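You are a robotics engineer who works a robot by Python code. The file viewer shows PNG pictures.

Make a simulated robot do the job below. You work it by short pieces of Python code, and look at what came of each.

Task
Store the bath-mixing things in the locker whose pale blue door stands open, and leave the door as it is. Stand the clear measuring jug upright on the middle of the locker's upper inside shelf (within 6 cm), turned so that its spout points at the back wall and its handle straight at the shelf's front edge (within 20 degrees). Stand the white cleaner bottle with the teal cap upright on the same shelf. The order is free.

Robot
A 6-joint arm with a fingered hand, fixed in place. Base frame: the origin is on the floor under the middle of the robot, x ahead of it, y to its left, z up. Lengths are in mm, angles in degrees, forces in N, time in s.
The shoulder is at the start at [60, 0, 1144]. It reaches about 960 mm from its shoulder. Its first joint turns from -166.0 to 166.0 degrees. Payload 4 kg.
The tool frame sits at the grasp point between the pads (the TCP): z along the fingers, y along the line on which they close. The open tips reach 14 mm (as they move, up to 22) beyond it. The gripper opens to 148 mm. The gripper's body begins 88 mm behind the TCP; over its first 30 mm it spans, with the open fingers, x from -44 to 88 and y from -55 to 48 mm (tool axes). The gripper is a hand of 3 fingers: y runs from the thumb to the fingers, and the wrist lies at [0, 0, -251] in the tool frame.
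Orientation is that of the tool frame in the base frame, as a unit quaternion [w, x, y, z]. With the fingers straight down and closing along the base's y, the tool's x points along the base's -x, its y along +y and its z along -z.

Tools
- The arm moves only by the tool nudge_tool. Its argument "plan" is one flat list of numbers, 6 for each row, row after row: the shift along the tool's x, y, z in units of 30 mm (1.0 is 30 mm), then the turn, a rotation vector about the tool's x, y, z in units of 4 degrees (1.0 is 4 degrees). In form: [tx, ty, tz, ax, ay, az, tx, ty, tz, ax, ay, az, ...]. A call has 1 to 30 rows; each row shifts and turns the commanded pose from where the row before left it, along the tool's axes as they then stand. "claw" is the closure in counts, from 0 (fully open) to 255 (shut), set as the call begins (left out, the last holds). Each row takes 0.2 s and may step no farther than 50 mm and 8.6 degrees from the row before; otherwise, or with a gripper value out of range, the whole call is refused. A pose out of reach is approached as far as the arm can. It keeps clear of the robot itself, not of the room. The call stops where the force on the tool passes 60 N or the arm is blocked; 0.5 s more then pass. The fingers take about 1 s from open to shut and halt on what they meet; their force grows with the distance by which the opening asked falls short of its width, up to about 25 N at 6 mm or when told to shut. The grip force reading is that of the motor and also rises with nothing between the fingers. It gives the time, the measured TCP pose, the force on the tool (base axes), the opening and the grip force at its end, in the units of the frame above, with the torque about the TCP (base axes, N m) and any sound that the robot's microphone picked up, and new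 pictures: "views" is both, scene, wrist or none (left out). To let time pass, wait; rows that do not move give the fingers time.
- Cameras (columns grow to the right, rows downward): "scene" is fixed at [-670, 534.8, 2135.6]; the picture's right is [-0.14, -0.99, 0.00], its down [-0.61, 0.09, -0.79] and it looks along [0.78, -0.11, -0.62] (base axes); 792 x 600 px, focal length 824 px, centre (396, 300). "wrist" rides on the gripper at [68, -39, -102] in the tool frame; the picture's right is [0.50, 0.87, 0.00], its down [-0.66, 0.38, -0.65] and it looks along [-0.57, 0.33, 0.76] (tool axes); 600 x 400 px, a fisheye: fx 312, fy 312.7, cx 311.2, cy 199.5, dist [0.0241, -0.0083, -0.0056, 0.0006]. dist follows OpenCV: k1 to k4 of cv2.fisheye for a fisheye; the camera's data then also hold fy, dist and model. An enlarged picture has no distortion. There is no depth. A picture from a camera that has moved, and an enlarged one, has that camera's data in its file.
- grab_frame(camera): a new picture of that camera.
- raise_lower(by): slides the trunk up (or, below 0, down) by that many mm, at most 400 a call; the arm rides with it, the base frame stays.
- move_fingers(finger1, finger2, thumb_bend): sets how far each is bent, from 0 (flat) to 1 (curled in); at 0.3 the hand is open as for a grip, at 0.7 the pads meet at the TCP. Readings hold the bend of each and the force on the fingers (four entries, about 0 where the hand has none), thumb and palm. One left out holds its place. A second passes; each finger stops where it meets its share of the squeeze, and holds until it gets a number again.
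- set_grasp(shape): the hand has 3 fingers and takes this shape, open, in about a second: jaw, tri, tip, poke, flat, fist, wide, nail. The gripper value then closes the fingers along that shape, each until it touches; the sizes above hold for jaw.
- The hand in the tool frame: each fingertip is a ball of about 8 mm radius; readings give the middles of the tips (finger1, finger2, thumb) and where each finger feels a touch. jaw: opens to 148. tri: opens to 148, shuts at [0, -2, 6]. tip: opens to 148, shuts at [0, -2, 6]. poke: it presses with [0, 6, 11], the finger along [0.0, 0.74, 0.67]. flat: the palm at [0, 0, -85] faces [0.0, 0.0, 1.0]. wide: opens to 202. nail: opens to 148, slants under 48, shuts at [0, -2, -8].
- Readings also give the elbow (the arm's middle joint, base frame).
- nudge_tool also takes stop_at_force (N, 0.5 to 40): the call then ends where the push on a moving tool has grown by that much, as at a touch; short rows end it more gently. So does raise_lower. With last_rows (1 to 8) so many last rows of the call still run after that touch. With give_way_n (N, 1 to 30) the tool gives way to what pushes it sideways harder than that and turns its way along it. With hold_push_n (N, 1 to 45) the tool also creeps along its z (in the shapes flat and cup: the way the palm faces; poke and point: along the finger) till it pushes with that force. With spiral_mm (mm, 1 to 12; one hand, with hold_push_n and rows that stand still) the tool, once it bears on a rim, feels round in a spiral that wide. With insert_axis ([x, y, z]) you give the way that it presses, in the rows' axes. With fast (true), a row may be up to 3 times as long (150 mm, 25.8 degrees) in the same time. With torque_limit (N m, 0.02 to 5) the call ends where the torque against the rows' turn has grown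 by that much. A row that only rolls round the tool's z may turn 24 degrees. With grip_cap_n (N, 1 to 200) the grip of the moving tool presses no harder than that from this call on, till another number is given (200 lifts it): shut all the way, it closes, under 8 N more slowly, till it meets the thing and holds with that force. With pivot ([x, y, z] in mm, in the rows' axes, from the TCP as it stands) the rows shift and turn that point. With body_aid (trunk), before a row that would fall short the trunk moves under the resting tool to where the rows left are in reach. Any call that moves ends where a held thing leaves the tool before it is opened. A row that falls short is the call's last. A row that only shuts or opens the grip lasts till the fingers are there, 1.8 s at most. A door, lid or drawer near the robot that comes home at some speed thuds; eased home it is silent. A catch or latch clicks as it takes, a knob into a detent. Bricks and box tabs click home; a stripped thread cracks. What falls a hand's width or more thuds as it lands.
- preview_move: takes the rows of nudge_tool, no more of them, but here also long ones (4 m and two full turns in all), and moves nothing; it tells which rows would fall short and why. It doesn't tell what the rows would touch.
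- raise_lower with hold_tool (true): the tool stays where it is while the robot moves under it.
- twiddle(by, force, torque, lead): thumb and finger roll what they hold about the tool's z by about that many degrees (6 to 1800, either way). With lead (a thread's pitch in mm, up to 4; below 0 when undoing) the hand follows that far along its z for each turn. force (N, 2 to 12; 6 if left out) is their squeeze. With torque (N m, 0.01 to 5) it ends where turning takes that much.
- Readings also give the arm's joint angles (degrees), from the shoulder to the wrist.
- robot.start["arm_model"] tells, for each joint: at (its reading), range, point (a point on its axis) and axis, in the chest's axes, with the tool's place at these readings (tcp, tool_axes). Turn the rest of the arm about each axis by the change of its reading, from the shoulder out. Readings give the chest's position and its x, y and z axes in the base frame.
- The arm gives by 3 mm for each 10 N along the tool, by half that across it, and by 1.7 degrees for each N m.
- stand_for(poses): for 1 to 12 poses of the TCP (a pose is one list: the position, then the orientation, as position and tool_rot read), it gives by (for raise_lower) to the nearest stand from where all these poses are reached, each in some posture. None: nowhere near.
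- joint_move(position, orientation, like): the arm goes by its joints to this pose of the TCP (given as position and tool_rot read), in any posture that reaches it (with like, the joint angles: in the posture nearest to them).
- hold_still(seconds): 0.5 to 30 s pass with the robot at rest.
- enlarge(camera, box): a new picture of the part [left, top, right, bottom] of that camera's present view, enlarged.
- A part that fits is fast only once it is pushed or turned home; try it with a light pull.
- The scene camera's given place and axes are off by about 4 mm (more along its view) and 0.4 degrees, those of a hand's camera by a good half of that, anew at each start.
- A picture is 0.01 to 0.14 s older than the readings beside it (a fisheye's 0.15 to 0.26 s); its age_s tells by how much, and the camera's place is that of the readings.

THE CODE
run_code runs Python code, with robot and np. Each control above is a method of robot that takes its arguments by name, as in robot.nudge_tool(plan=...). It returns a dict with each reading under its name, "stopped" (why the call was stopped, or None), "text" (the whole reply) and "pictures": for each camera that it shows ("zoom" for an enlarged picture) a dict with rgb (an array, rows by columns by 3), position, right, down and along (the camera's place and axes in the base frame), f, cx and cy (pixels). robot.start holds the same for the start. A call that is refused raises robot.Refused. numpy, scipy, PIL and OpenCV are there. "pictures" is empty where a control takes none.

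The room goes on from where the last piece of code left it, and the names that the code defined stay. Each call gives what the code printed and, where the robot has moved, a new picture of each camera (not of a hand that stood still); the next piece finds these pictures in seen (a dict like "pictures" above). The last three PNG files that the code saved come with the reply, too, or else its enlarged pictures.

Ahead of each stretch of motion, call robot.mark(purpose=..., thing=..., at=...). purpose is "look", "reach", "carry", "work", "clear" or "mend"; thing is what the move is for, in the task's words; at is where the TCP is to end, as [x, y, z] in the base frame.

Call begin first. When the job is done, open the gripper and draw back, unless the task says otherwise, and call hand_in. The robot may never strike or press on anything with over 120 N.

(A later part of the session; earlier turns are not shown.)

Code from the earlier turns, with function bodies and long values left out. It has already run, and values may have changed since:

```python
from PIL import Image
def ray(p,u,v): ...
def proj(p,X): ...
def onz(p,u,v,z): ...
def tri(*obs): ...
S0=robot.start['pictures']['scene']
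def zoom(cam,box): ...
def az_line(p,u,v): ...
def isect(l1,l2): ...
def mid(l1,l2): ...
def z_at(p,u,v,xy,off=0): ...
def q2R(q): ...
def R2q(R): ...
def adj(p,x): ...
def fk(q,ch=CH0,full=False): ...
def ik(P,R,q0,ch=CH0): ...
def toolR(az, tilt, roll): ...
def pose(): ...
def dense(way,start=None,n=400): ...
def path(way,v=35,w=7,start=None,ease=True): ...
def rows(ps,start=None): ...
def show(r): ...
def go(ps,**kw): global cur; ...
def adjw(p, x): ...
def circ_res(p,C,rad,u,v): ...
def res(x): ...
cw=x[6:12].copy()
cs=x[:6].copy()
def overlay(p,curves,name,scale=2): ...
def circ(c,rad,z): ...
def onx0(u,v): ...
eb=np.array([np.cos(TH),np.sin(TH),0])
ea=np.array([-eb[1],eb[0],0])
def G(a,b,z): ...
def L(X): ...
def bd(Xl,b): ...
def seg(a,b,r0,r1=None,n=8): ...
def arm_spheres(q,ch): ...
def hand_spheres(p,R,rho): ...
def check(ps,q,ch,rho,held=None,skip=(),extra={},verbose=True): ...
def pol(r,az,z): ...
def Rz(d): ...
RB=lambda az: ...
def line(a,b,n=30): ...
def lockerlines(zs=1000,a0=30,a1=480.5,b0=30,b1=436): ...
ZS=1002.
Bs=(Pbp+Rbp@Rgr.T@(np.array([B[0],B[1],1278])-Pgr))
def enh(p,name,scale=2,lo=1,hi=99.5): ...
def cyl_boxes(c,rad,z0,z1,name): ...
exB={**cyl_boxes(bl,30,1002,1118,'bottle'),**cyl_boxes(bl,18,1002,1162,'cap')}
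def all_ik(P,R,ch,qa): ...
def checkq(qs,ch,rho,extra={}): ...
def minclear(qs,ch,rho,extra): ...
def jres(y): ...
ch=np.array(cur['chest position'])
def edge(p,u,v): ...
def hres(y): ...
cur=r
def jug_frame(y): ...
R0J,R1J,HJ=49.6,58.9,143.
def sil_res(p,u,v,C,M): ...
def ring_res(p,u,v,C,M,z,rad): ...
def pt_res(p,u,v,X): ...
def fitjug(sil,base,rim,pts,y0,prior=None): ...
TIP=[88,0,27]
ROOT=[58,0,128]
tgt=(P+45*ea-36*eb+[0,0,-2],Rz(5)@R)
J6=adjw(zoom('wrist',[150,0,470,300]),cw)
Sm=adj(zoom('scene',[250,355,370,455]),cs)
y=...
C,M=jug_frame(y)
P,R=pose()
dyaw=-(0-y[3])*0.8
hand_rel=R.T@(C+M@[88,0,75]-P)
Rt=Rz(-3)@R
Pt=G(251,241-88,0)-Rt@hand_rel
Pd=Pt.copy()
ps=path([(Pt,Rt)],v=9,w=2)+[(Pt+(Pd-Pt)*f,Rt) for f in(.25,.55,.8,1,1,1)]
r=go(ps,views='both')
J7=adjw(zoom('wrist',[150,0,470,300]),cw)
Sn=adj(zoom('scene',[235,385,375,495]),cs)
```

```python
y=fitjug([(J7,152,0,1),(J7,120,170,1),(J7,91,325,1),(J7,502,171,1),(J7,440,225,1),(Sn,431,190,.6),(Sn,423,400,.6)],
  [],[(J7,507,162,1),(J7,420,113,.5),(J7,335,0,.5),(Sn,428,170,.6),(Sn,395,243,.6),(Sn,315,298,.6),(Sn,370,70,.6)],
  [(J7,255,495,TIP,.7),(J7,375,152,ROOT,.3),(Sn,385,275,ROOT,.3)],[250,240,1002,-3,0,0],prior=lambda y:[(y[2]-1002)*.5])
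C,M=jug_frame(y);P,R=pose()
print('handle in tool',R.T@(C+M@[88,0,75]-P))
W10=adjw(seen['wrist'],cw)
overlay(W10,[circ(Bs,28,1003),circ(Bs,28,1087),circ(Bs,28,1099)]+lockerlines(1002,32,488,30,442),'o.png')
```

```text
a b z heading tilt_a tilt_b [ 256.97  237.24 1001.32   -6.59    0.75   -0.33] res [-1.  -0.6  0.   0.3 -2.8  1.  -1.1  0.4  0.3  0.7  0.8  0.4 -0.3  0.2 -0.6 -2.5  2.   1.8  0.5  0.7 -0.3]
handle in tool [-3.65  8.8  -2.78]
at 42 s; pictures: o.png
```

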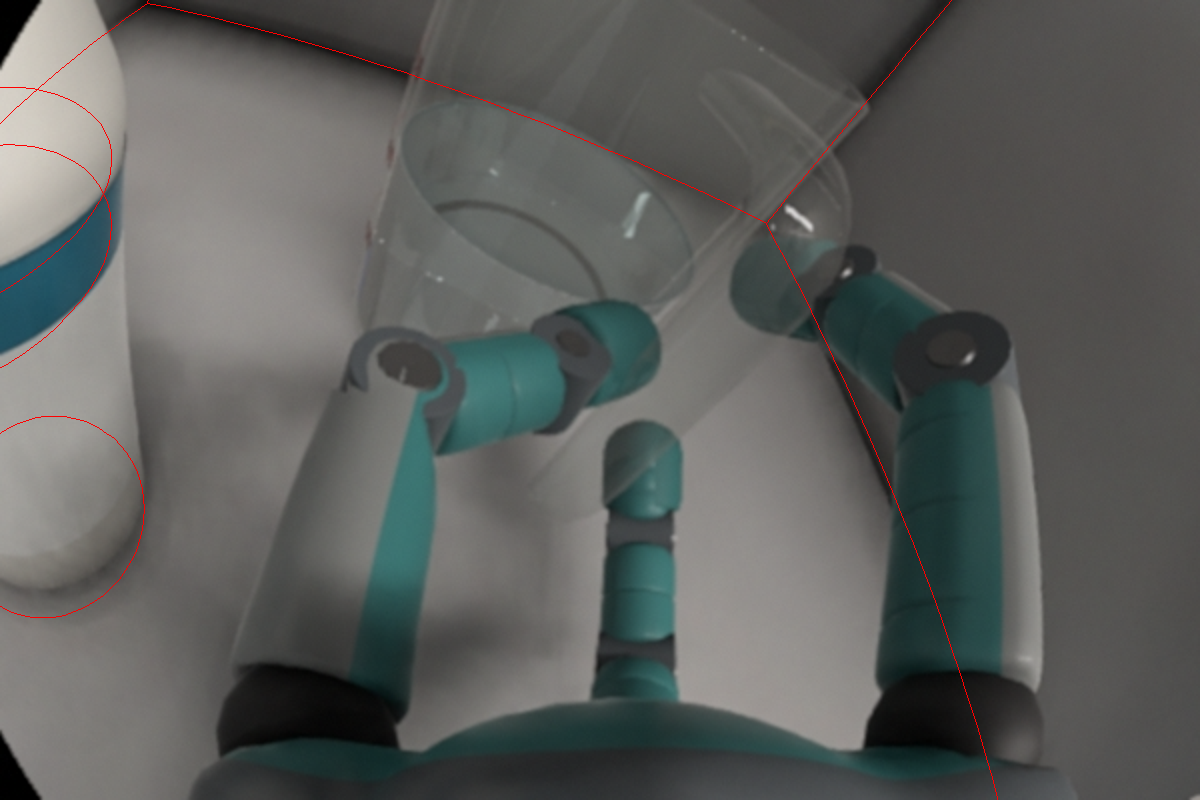

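```python
P,R=pose()
robot.mark(purpose='clear',thing='clear measuring jug',at=G(215,-60,1120).round().tolist())
r=robot.move_fingers(finger1=0.40,finger2=0.40,thumb_bend=0.54);cur=r;print(r['text'])
J8=adjw(zoom('wrist',[150,0,470,300]),cw);enh(J8,'j8e.png')
```

```text
t: 43.2
position: [227.5, 544.1, 1078.8]
tool_rot: [-0.186, 0.709, 0.204, 0.649]
force: [0.7, -0.4, -0.2]
mean force: [0.25, -0.8, 0.87]
wrist_torque: [-0.01, 0.0, -0.02]
finger_gap: 73.4
grasp_force: 0.1
shape: fingers
bend: [0.4, 0.4, 0.54]
finger forces: [0.0, 0.0, 0.0, 0.1, 0.0, 0.1]
fingertips: [[54.1, 31.8, 6.2], [-54.5, 31.1, 5.7], [-0.2, -36.9, 6.1]]
joint angles: [-96.1, 25.3, 0.0, 119.2, 95.7, -84.3, 80.8]
elbow: [37.2, 202.1, 1334.1]
trunk travel left (down, up): [-427.0, 163.0]
chest position: [-1.5, 1.3, 995.0]
chest axes: [[1.0, 0.0, 0.0006], [0.0, 1.0, -0.0013], [-0.0006, 0.0013, 1.0]]
at 43 s; pictures: scene, wrist, j8e.png
```

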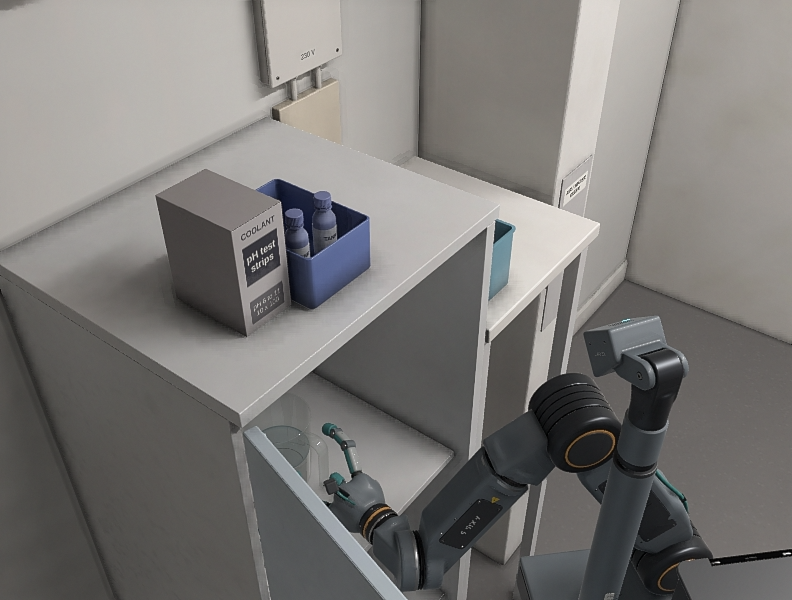

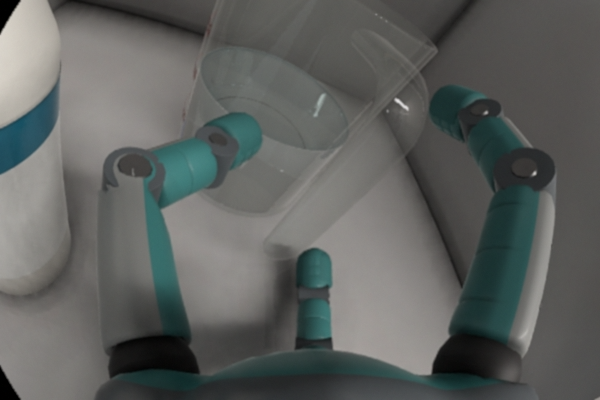

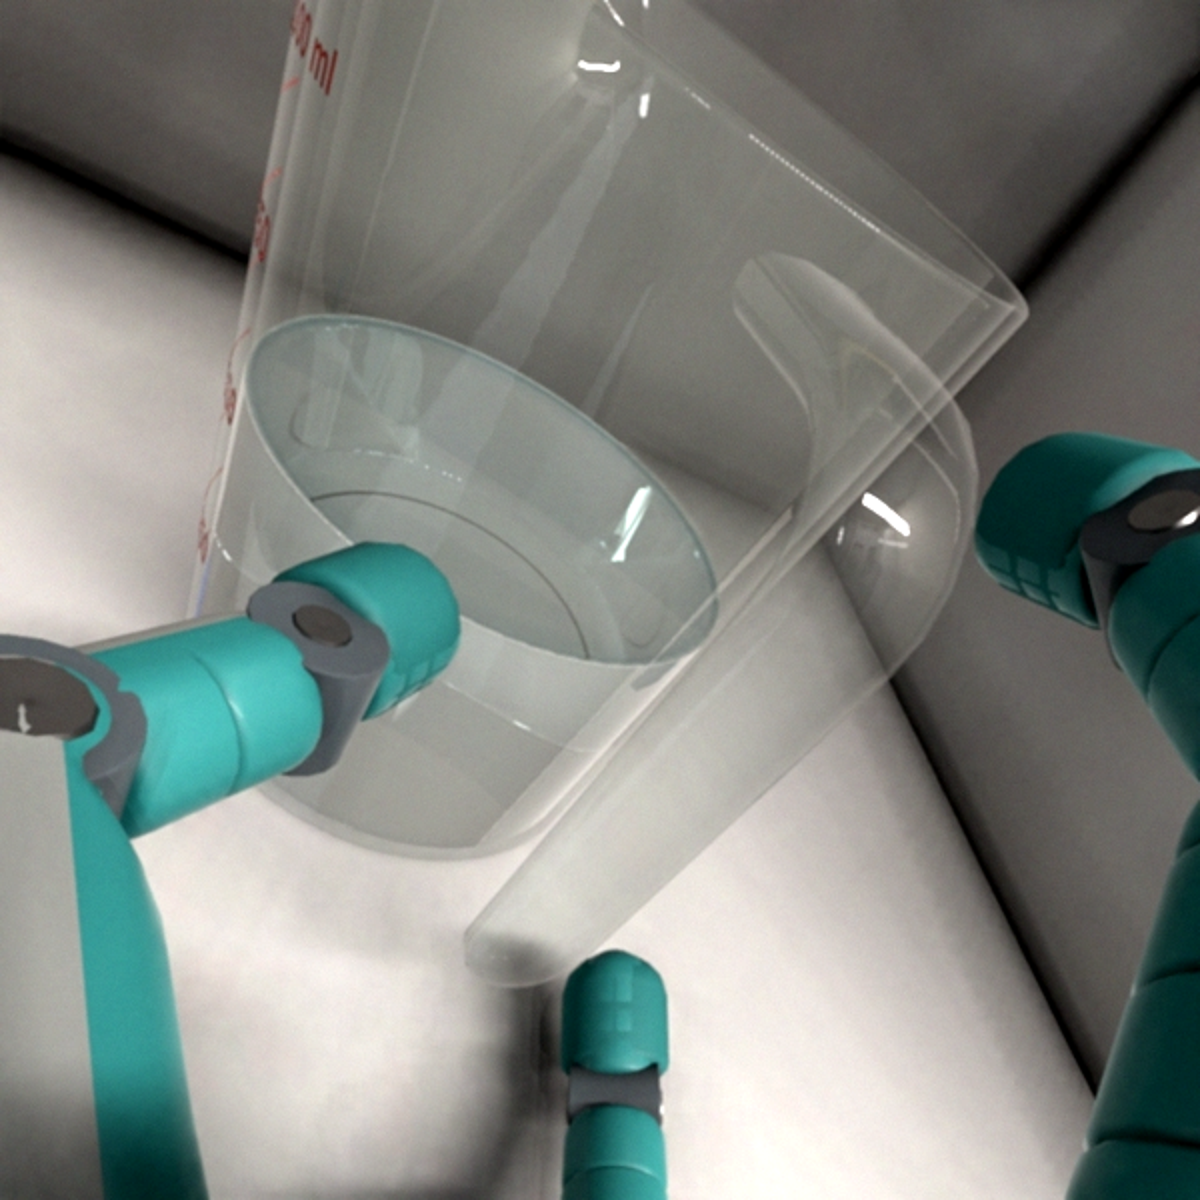

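```python
P,R=pose()
exJ2=cyl_boxes([257,237],58,1002,1145,'jug')
A1=(P+R@np.array([5,6,-14.]),R);A2=(G(243,85,1108),Rz(3)@R);A3=(G(205,-15,1160),Rz(14)@R)
ps1=path([A1,A2],v=20);ps2=path([A3],v=30,start=A2)
q=check(ps1,np.array(cur['joint angles']),ch,55,extra={**exB,**exJ2});q=check(ps2,q,ch,82,extra={**exB,**exJ2})
pv=robot.preview_move(plan=rows(ps1+ps2))['text'];print(pv)
```

```text
[ 253.  149. 1081.] [-97.  25. 120.  96. -85.  81.] 0.0 ['arm 47 shelf', 'hand 13 bottle']
[ 251.  137. 1086.] [-98.  23. 122.  97. -85.  81.] 0.0 ['arm 55 shelf', 'hand 17 bottle']
[ 248.  120. 1094.] [-99.  21. 124.  98. -86.  81.] 0.0 ['arm 67 shelf', 'hand 26 shelf']
[ 246.  103. 1101.] [-101.   18.  127.   99.  -86.   82.] 0.0 ['arm 81 shelf', 'hand 33 shelf']
[ 244.   91. 1106.] [-102.   16.  129.   99.  -87.   82.] 0.0 ['arm 91 shelf', 'hand 38 shelf']
[ 243.   85. 1108.] [-103.   15.  129.  100.  -87.   81.] 0.0 ['arm 97 shelf', 'hand 40 shelf']
[ 240.   76. 1112.] [-103.   14.  131.   99.  -87.   81.] 0.0 ['arm 105 shelf', 'hand 29 shelf']
[ 233.   59. 1121.] [-105.   10.  134.   99.  -86.   81.] 0.0 ['arm 123 shelf', 'hand 38 shelf']
[ 224.   35. 1134.] [-107.    5.  138.   99.  -85.   79.] 0.0 ['arm 149 shelf', 'hand 51 shelf']
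[ 215.   11. 1147.] [-110.   -1.  142.   99.  -85.   77.] 0.0 ['arm 175 shelf', 'hand 66 shelf']
[ 208.   -6. 1156.] [-112.   -5.  144.  100.  -84.   75.] 0.0 ['arm 182 rwall', 'hand 80 shelf']
[ 205.  -15. 1160.] [-113.   -7.  145.  100.  -84.   74.] 0.0 ['arm 183 rwall', 'hand 88 shelf']
would fall short: row 10, 11, 12 (row 10: the arm would meet the robot's body; short by 29.0 mm and 3.0 degrees; no clear posture reaches the last pose from here; it does with the tool turned by [-7.0, 8.0, 11.0] degrees about the base axes; with body_aid the robot looks for a place from which the rows are in reach)
fingertips at the last pose, as now bent (base frame): [[173.0, 376.0, 1213.0], [166.0, 369.0, 1105.0], [120.0, 420.0, 1160.0]]
at 43 s; pictures: scene, wrist
```

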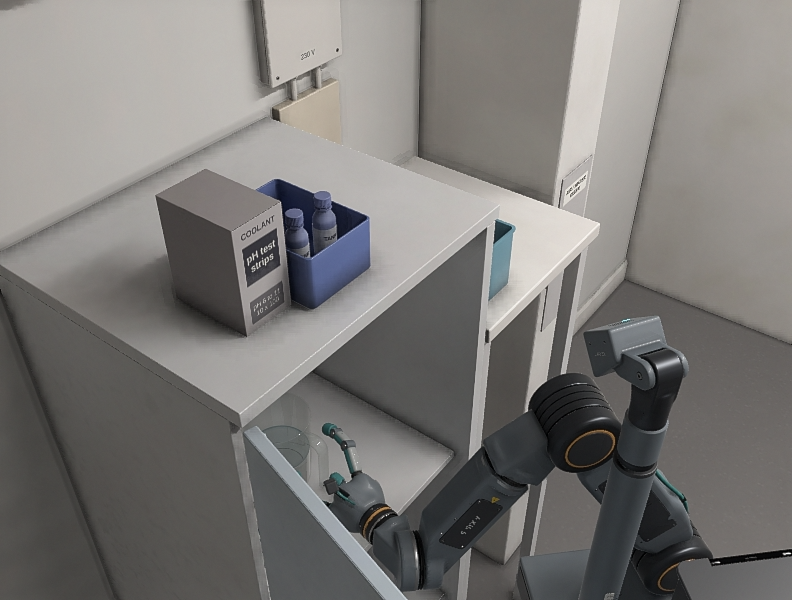

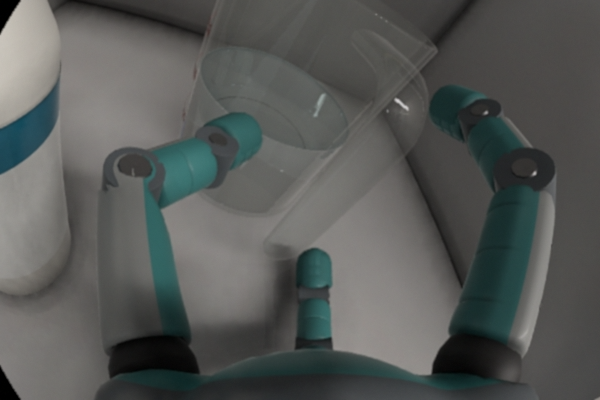

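```python
A2=(G(240,88,1112),Rz(4)@R);A3=(G(190,5,1205),toolR(55,78,90))
ps1=path([A1,A2],v=20);ps2=path([A3],v=30,start=A2)
q=check(ps1,np.array(cur['joint angles']),ch,55,extra={**exB,**exJ2},verbose=False);q=check(ps2,q,ch,82,extra={**exB,**exJ2})
pv=robot.preview_move(plan=rows(ps1+ps2))['text'];print(pv)
if pv.startswith('every row'):
    robot.mark(purpose='clear',thing='clear measuring jug',at=A3[0].round().tolist())
    r=go(ps1,views='wrist');W11=adjw(r['pictures']['wrist'],cw)
    if not r['stopped']:
        r=go(path([A3],v=30),claw=0,views='both')
        W12=adjw(robot.grab_frame(camera='wrist')['pictures']['wrist'],cw)
        Image.fromarray(W11['rgb']).save('w11.png')
        So=adj(zoom('scene',[235,385,375,495]),cs);enh(So,'so.png',1)
```

```text
[ 237.   82. 1118.] [-102.   12.  131.   96.  -84.   79.] 0.0 ['arm 108 shelf', 'hand 32 bottle']
[ 230.   71. 1131.] [-102.    8.  134.   94.  -80.   76.] 0.0 ['arm 127 shelf', 'hand 47 bottle3']
[ 220.   55. 1149.] [-102.    1.  136.   92.  -74.   70.] 0.0 ['arm 154 shelf', 'hand 66 shelf']
[ 210.   38. 1168.] [-101.   -6.  138.   90.  -67.   63.] 0.0 ['arm 154 rwall', 'hand 85 shelf']
[ 200.   22. 1186.] [-101.  -13.  139.   89.  -60.   54.] 0.0 ['arm 146 rwall', 'hand 104 shelf']
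[ 193.   11. 1199.] [-100.  -17.  139.   90.  -55.   47.] 0.0 ['arm 142 rwall', 'hand 111 rwall']
[ 190.    5. 1205.] [-99. -20. 139.  91. -52.  44.] 0.0 ['arm 141 rwall', 'hand 107 rwall']
every row is in reach
fingertips at the last pose, as now bent (base frame): [[203.0, 389.0, 1257.0], [190.0, 371.0, 1150.0], [140.0, 420.0, 1204.0]]
stopped None
position [189.8, 487.8, 1113.1]
tool_rot [-0.206, 0.702, 0.23, 0.642]
force [0.7, -0.3, 0.0]
wrist_torque [0.01, 0.01, -0.01]
finger_gap 74.0
grasp_force 0.1
finger forces [0.1, 0.0, 0.0, 0.0, 0.0, 0.0]
fingertips [[54.1, 31.8, 6.2], [-54.5, 31.1, 5.7], [-0.2, -36.9, 6.1]]
joint angles [-101.9, 14.5, 0.0, 129.7, 98.1, -85.6, 80.4]
elbow [31.6, 130.9, 1366.7]
chest position [-1.5, 1.1, 995.0]
err [-0.7  1.5  1.1] 0.34
stopped None
position [167.8, 389.7, 1201.7]
tool_rot [-0.297, 0.685, 0.359, 0.559]
force [0.5, 0.2, -0.1]
wrist_torque [0.01, 0.01, -0.01]
finger_gap 147.2
grasp_force 0.1
finger forces [0.1, 0.0, 0.0, 0.0, 0.0, 0.1]
fingertips [[71.7, 41.0, 6.3], [-70.7, 41.0, 6.6], [0.5, -81.8, 5.5]]
joint angles [-99.3, -19.9, 0.0, 140.1, 88.5, -52.1, 45.7]
elbow [76.1, -96.9, 1377.0]
chest position [-1.4, 0.5, 995.0]
err [ 0.3 -2.5 -3.3] 0.89
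at 48 s; pictures: scene, wrist, w11.png, so.png
```

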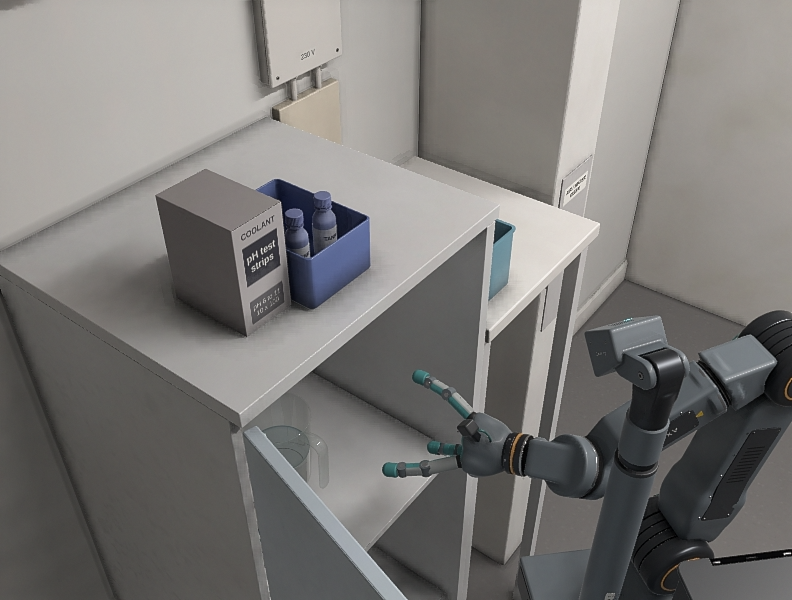

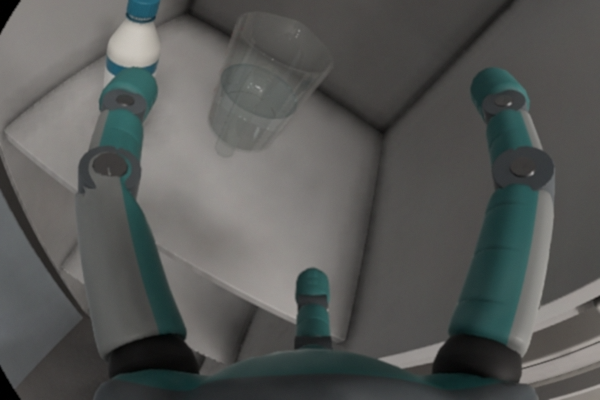

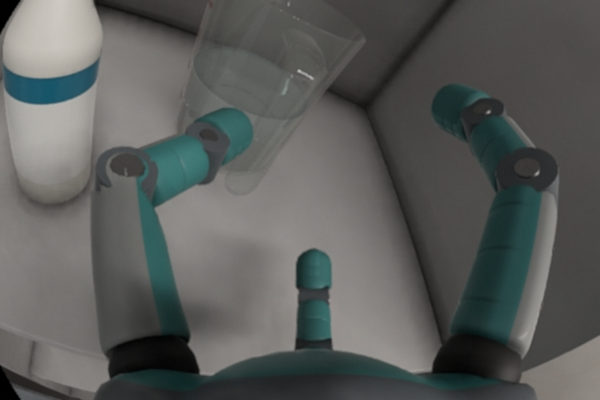

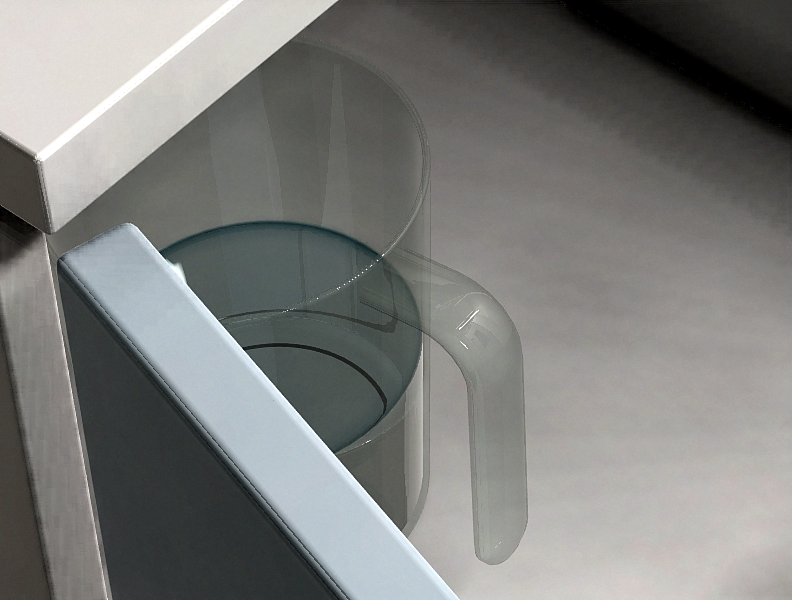

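```python
J9=adjw(zoom('wrist',[180,0,350,170]),cw);enh(J9,'j9e.png')
cn=[L(onz(W12,u,v,ZS)) for u,v in[(6,131),(189,13),(384,131),(344,338)]];print(np.round(cn),'middle',np.mean(cn,0).round())
C,M=jug_frame([257,237,1002,-6.6,0,0])
overlay(J9,[circ(C,R0J,1003),circ(C,R1J,1145),line(C+M@[88,0,27],C+M@[88,0,120]),line(C+M@[58,0,143],C+M@[-67,0,143])],'o.png')
a=np.abs(seen['scene']['rgb'].astype(int)-S0['rgb'].astype(int)).max(2)
Image.fromarray(np.clip(a*4,0,255).astype('uint8')).save('diff.png')
```

```text
[[ 491.   33. 1002.]
 [ 493.  444. 1002.]
 [  38.  451. 1002.]
 [  40.   33. 1002.]] middle [ 265.  240. 1002.]
at 48 s; pictures: j9e.png, o.png, diff.png
```

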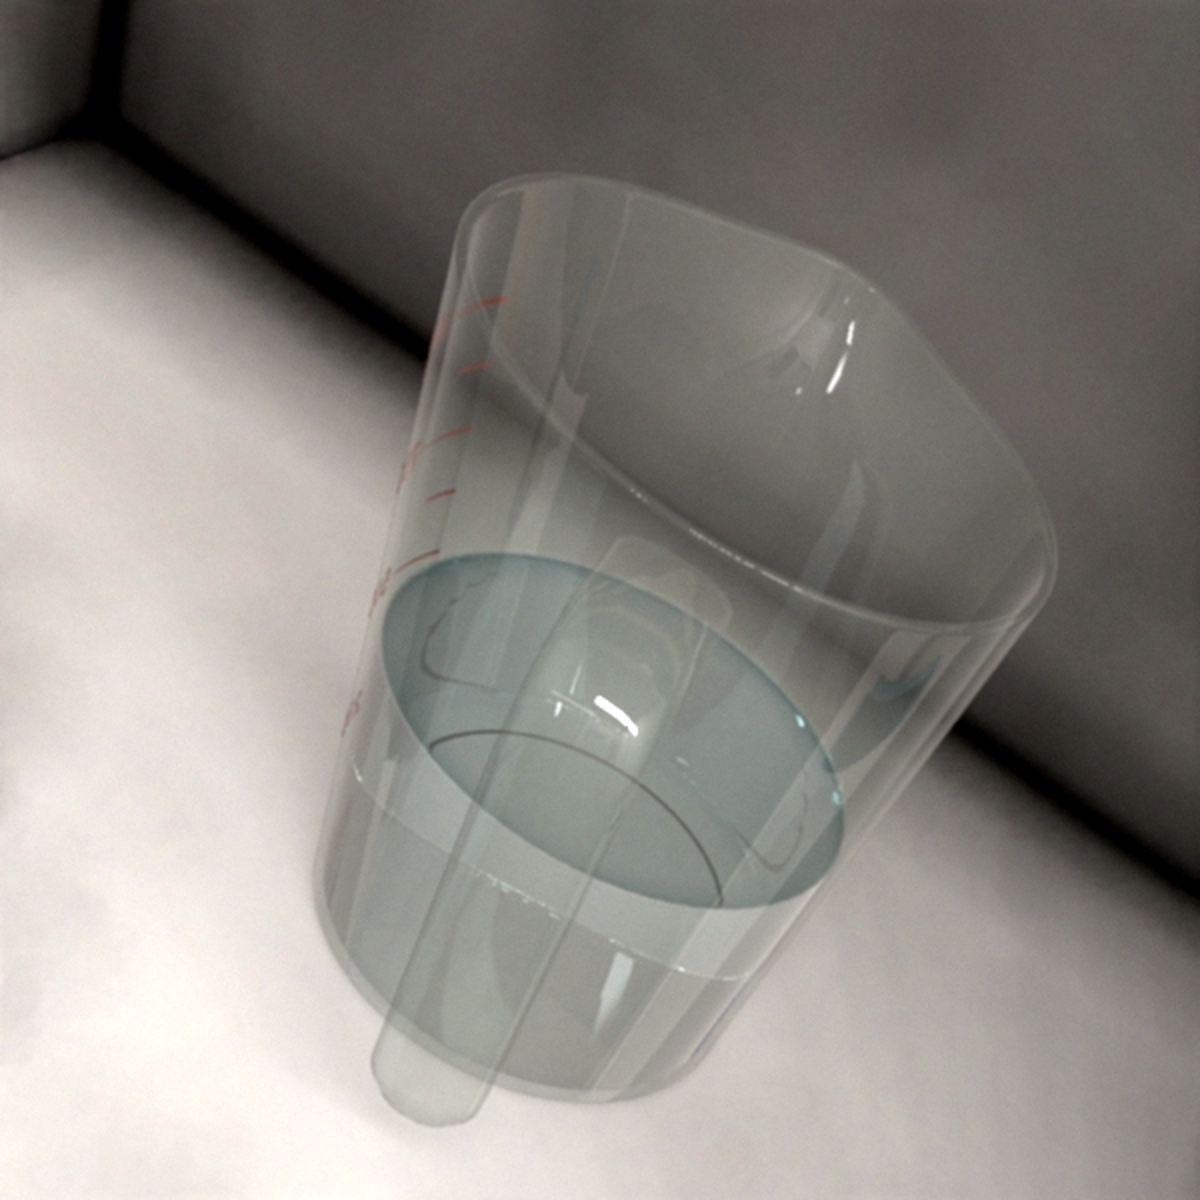

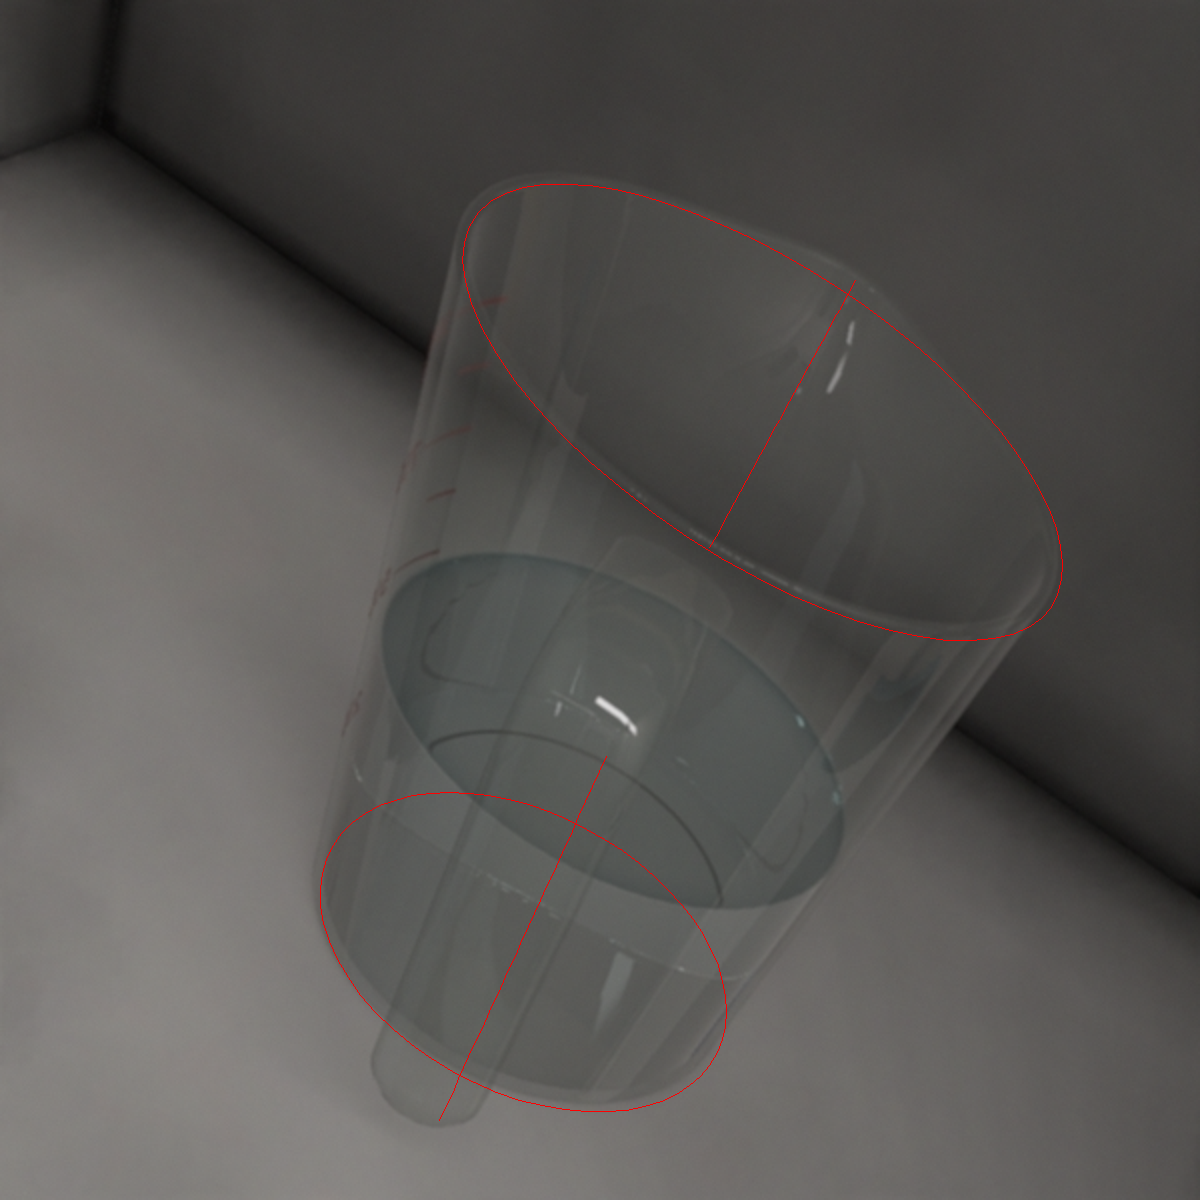

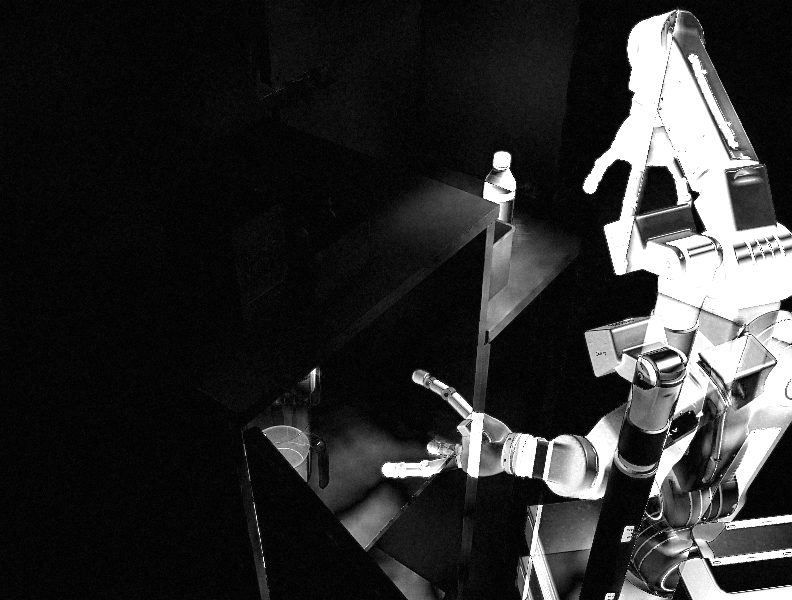

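Request:
hand_in()

```text
Handed in.
```

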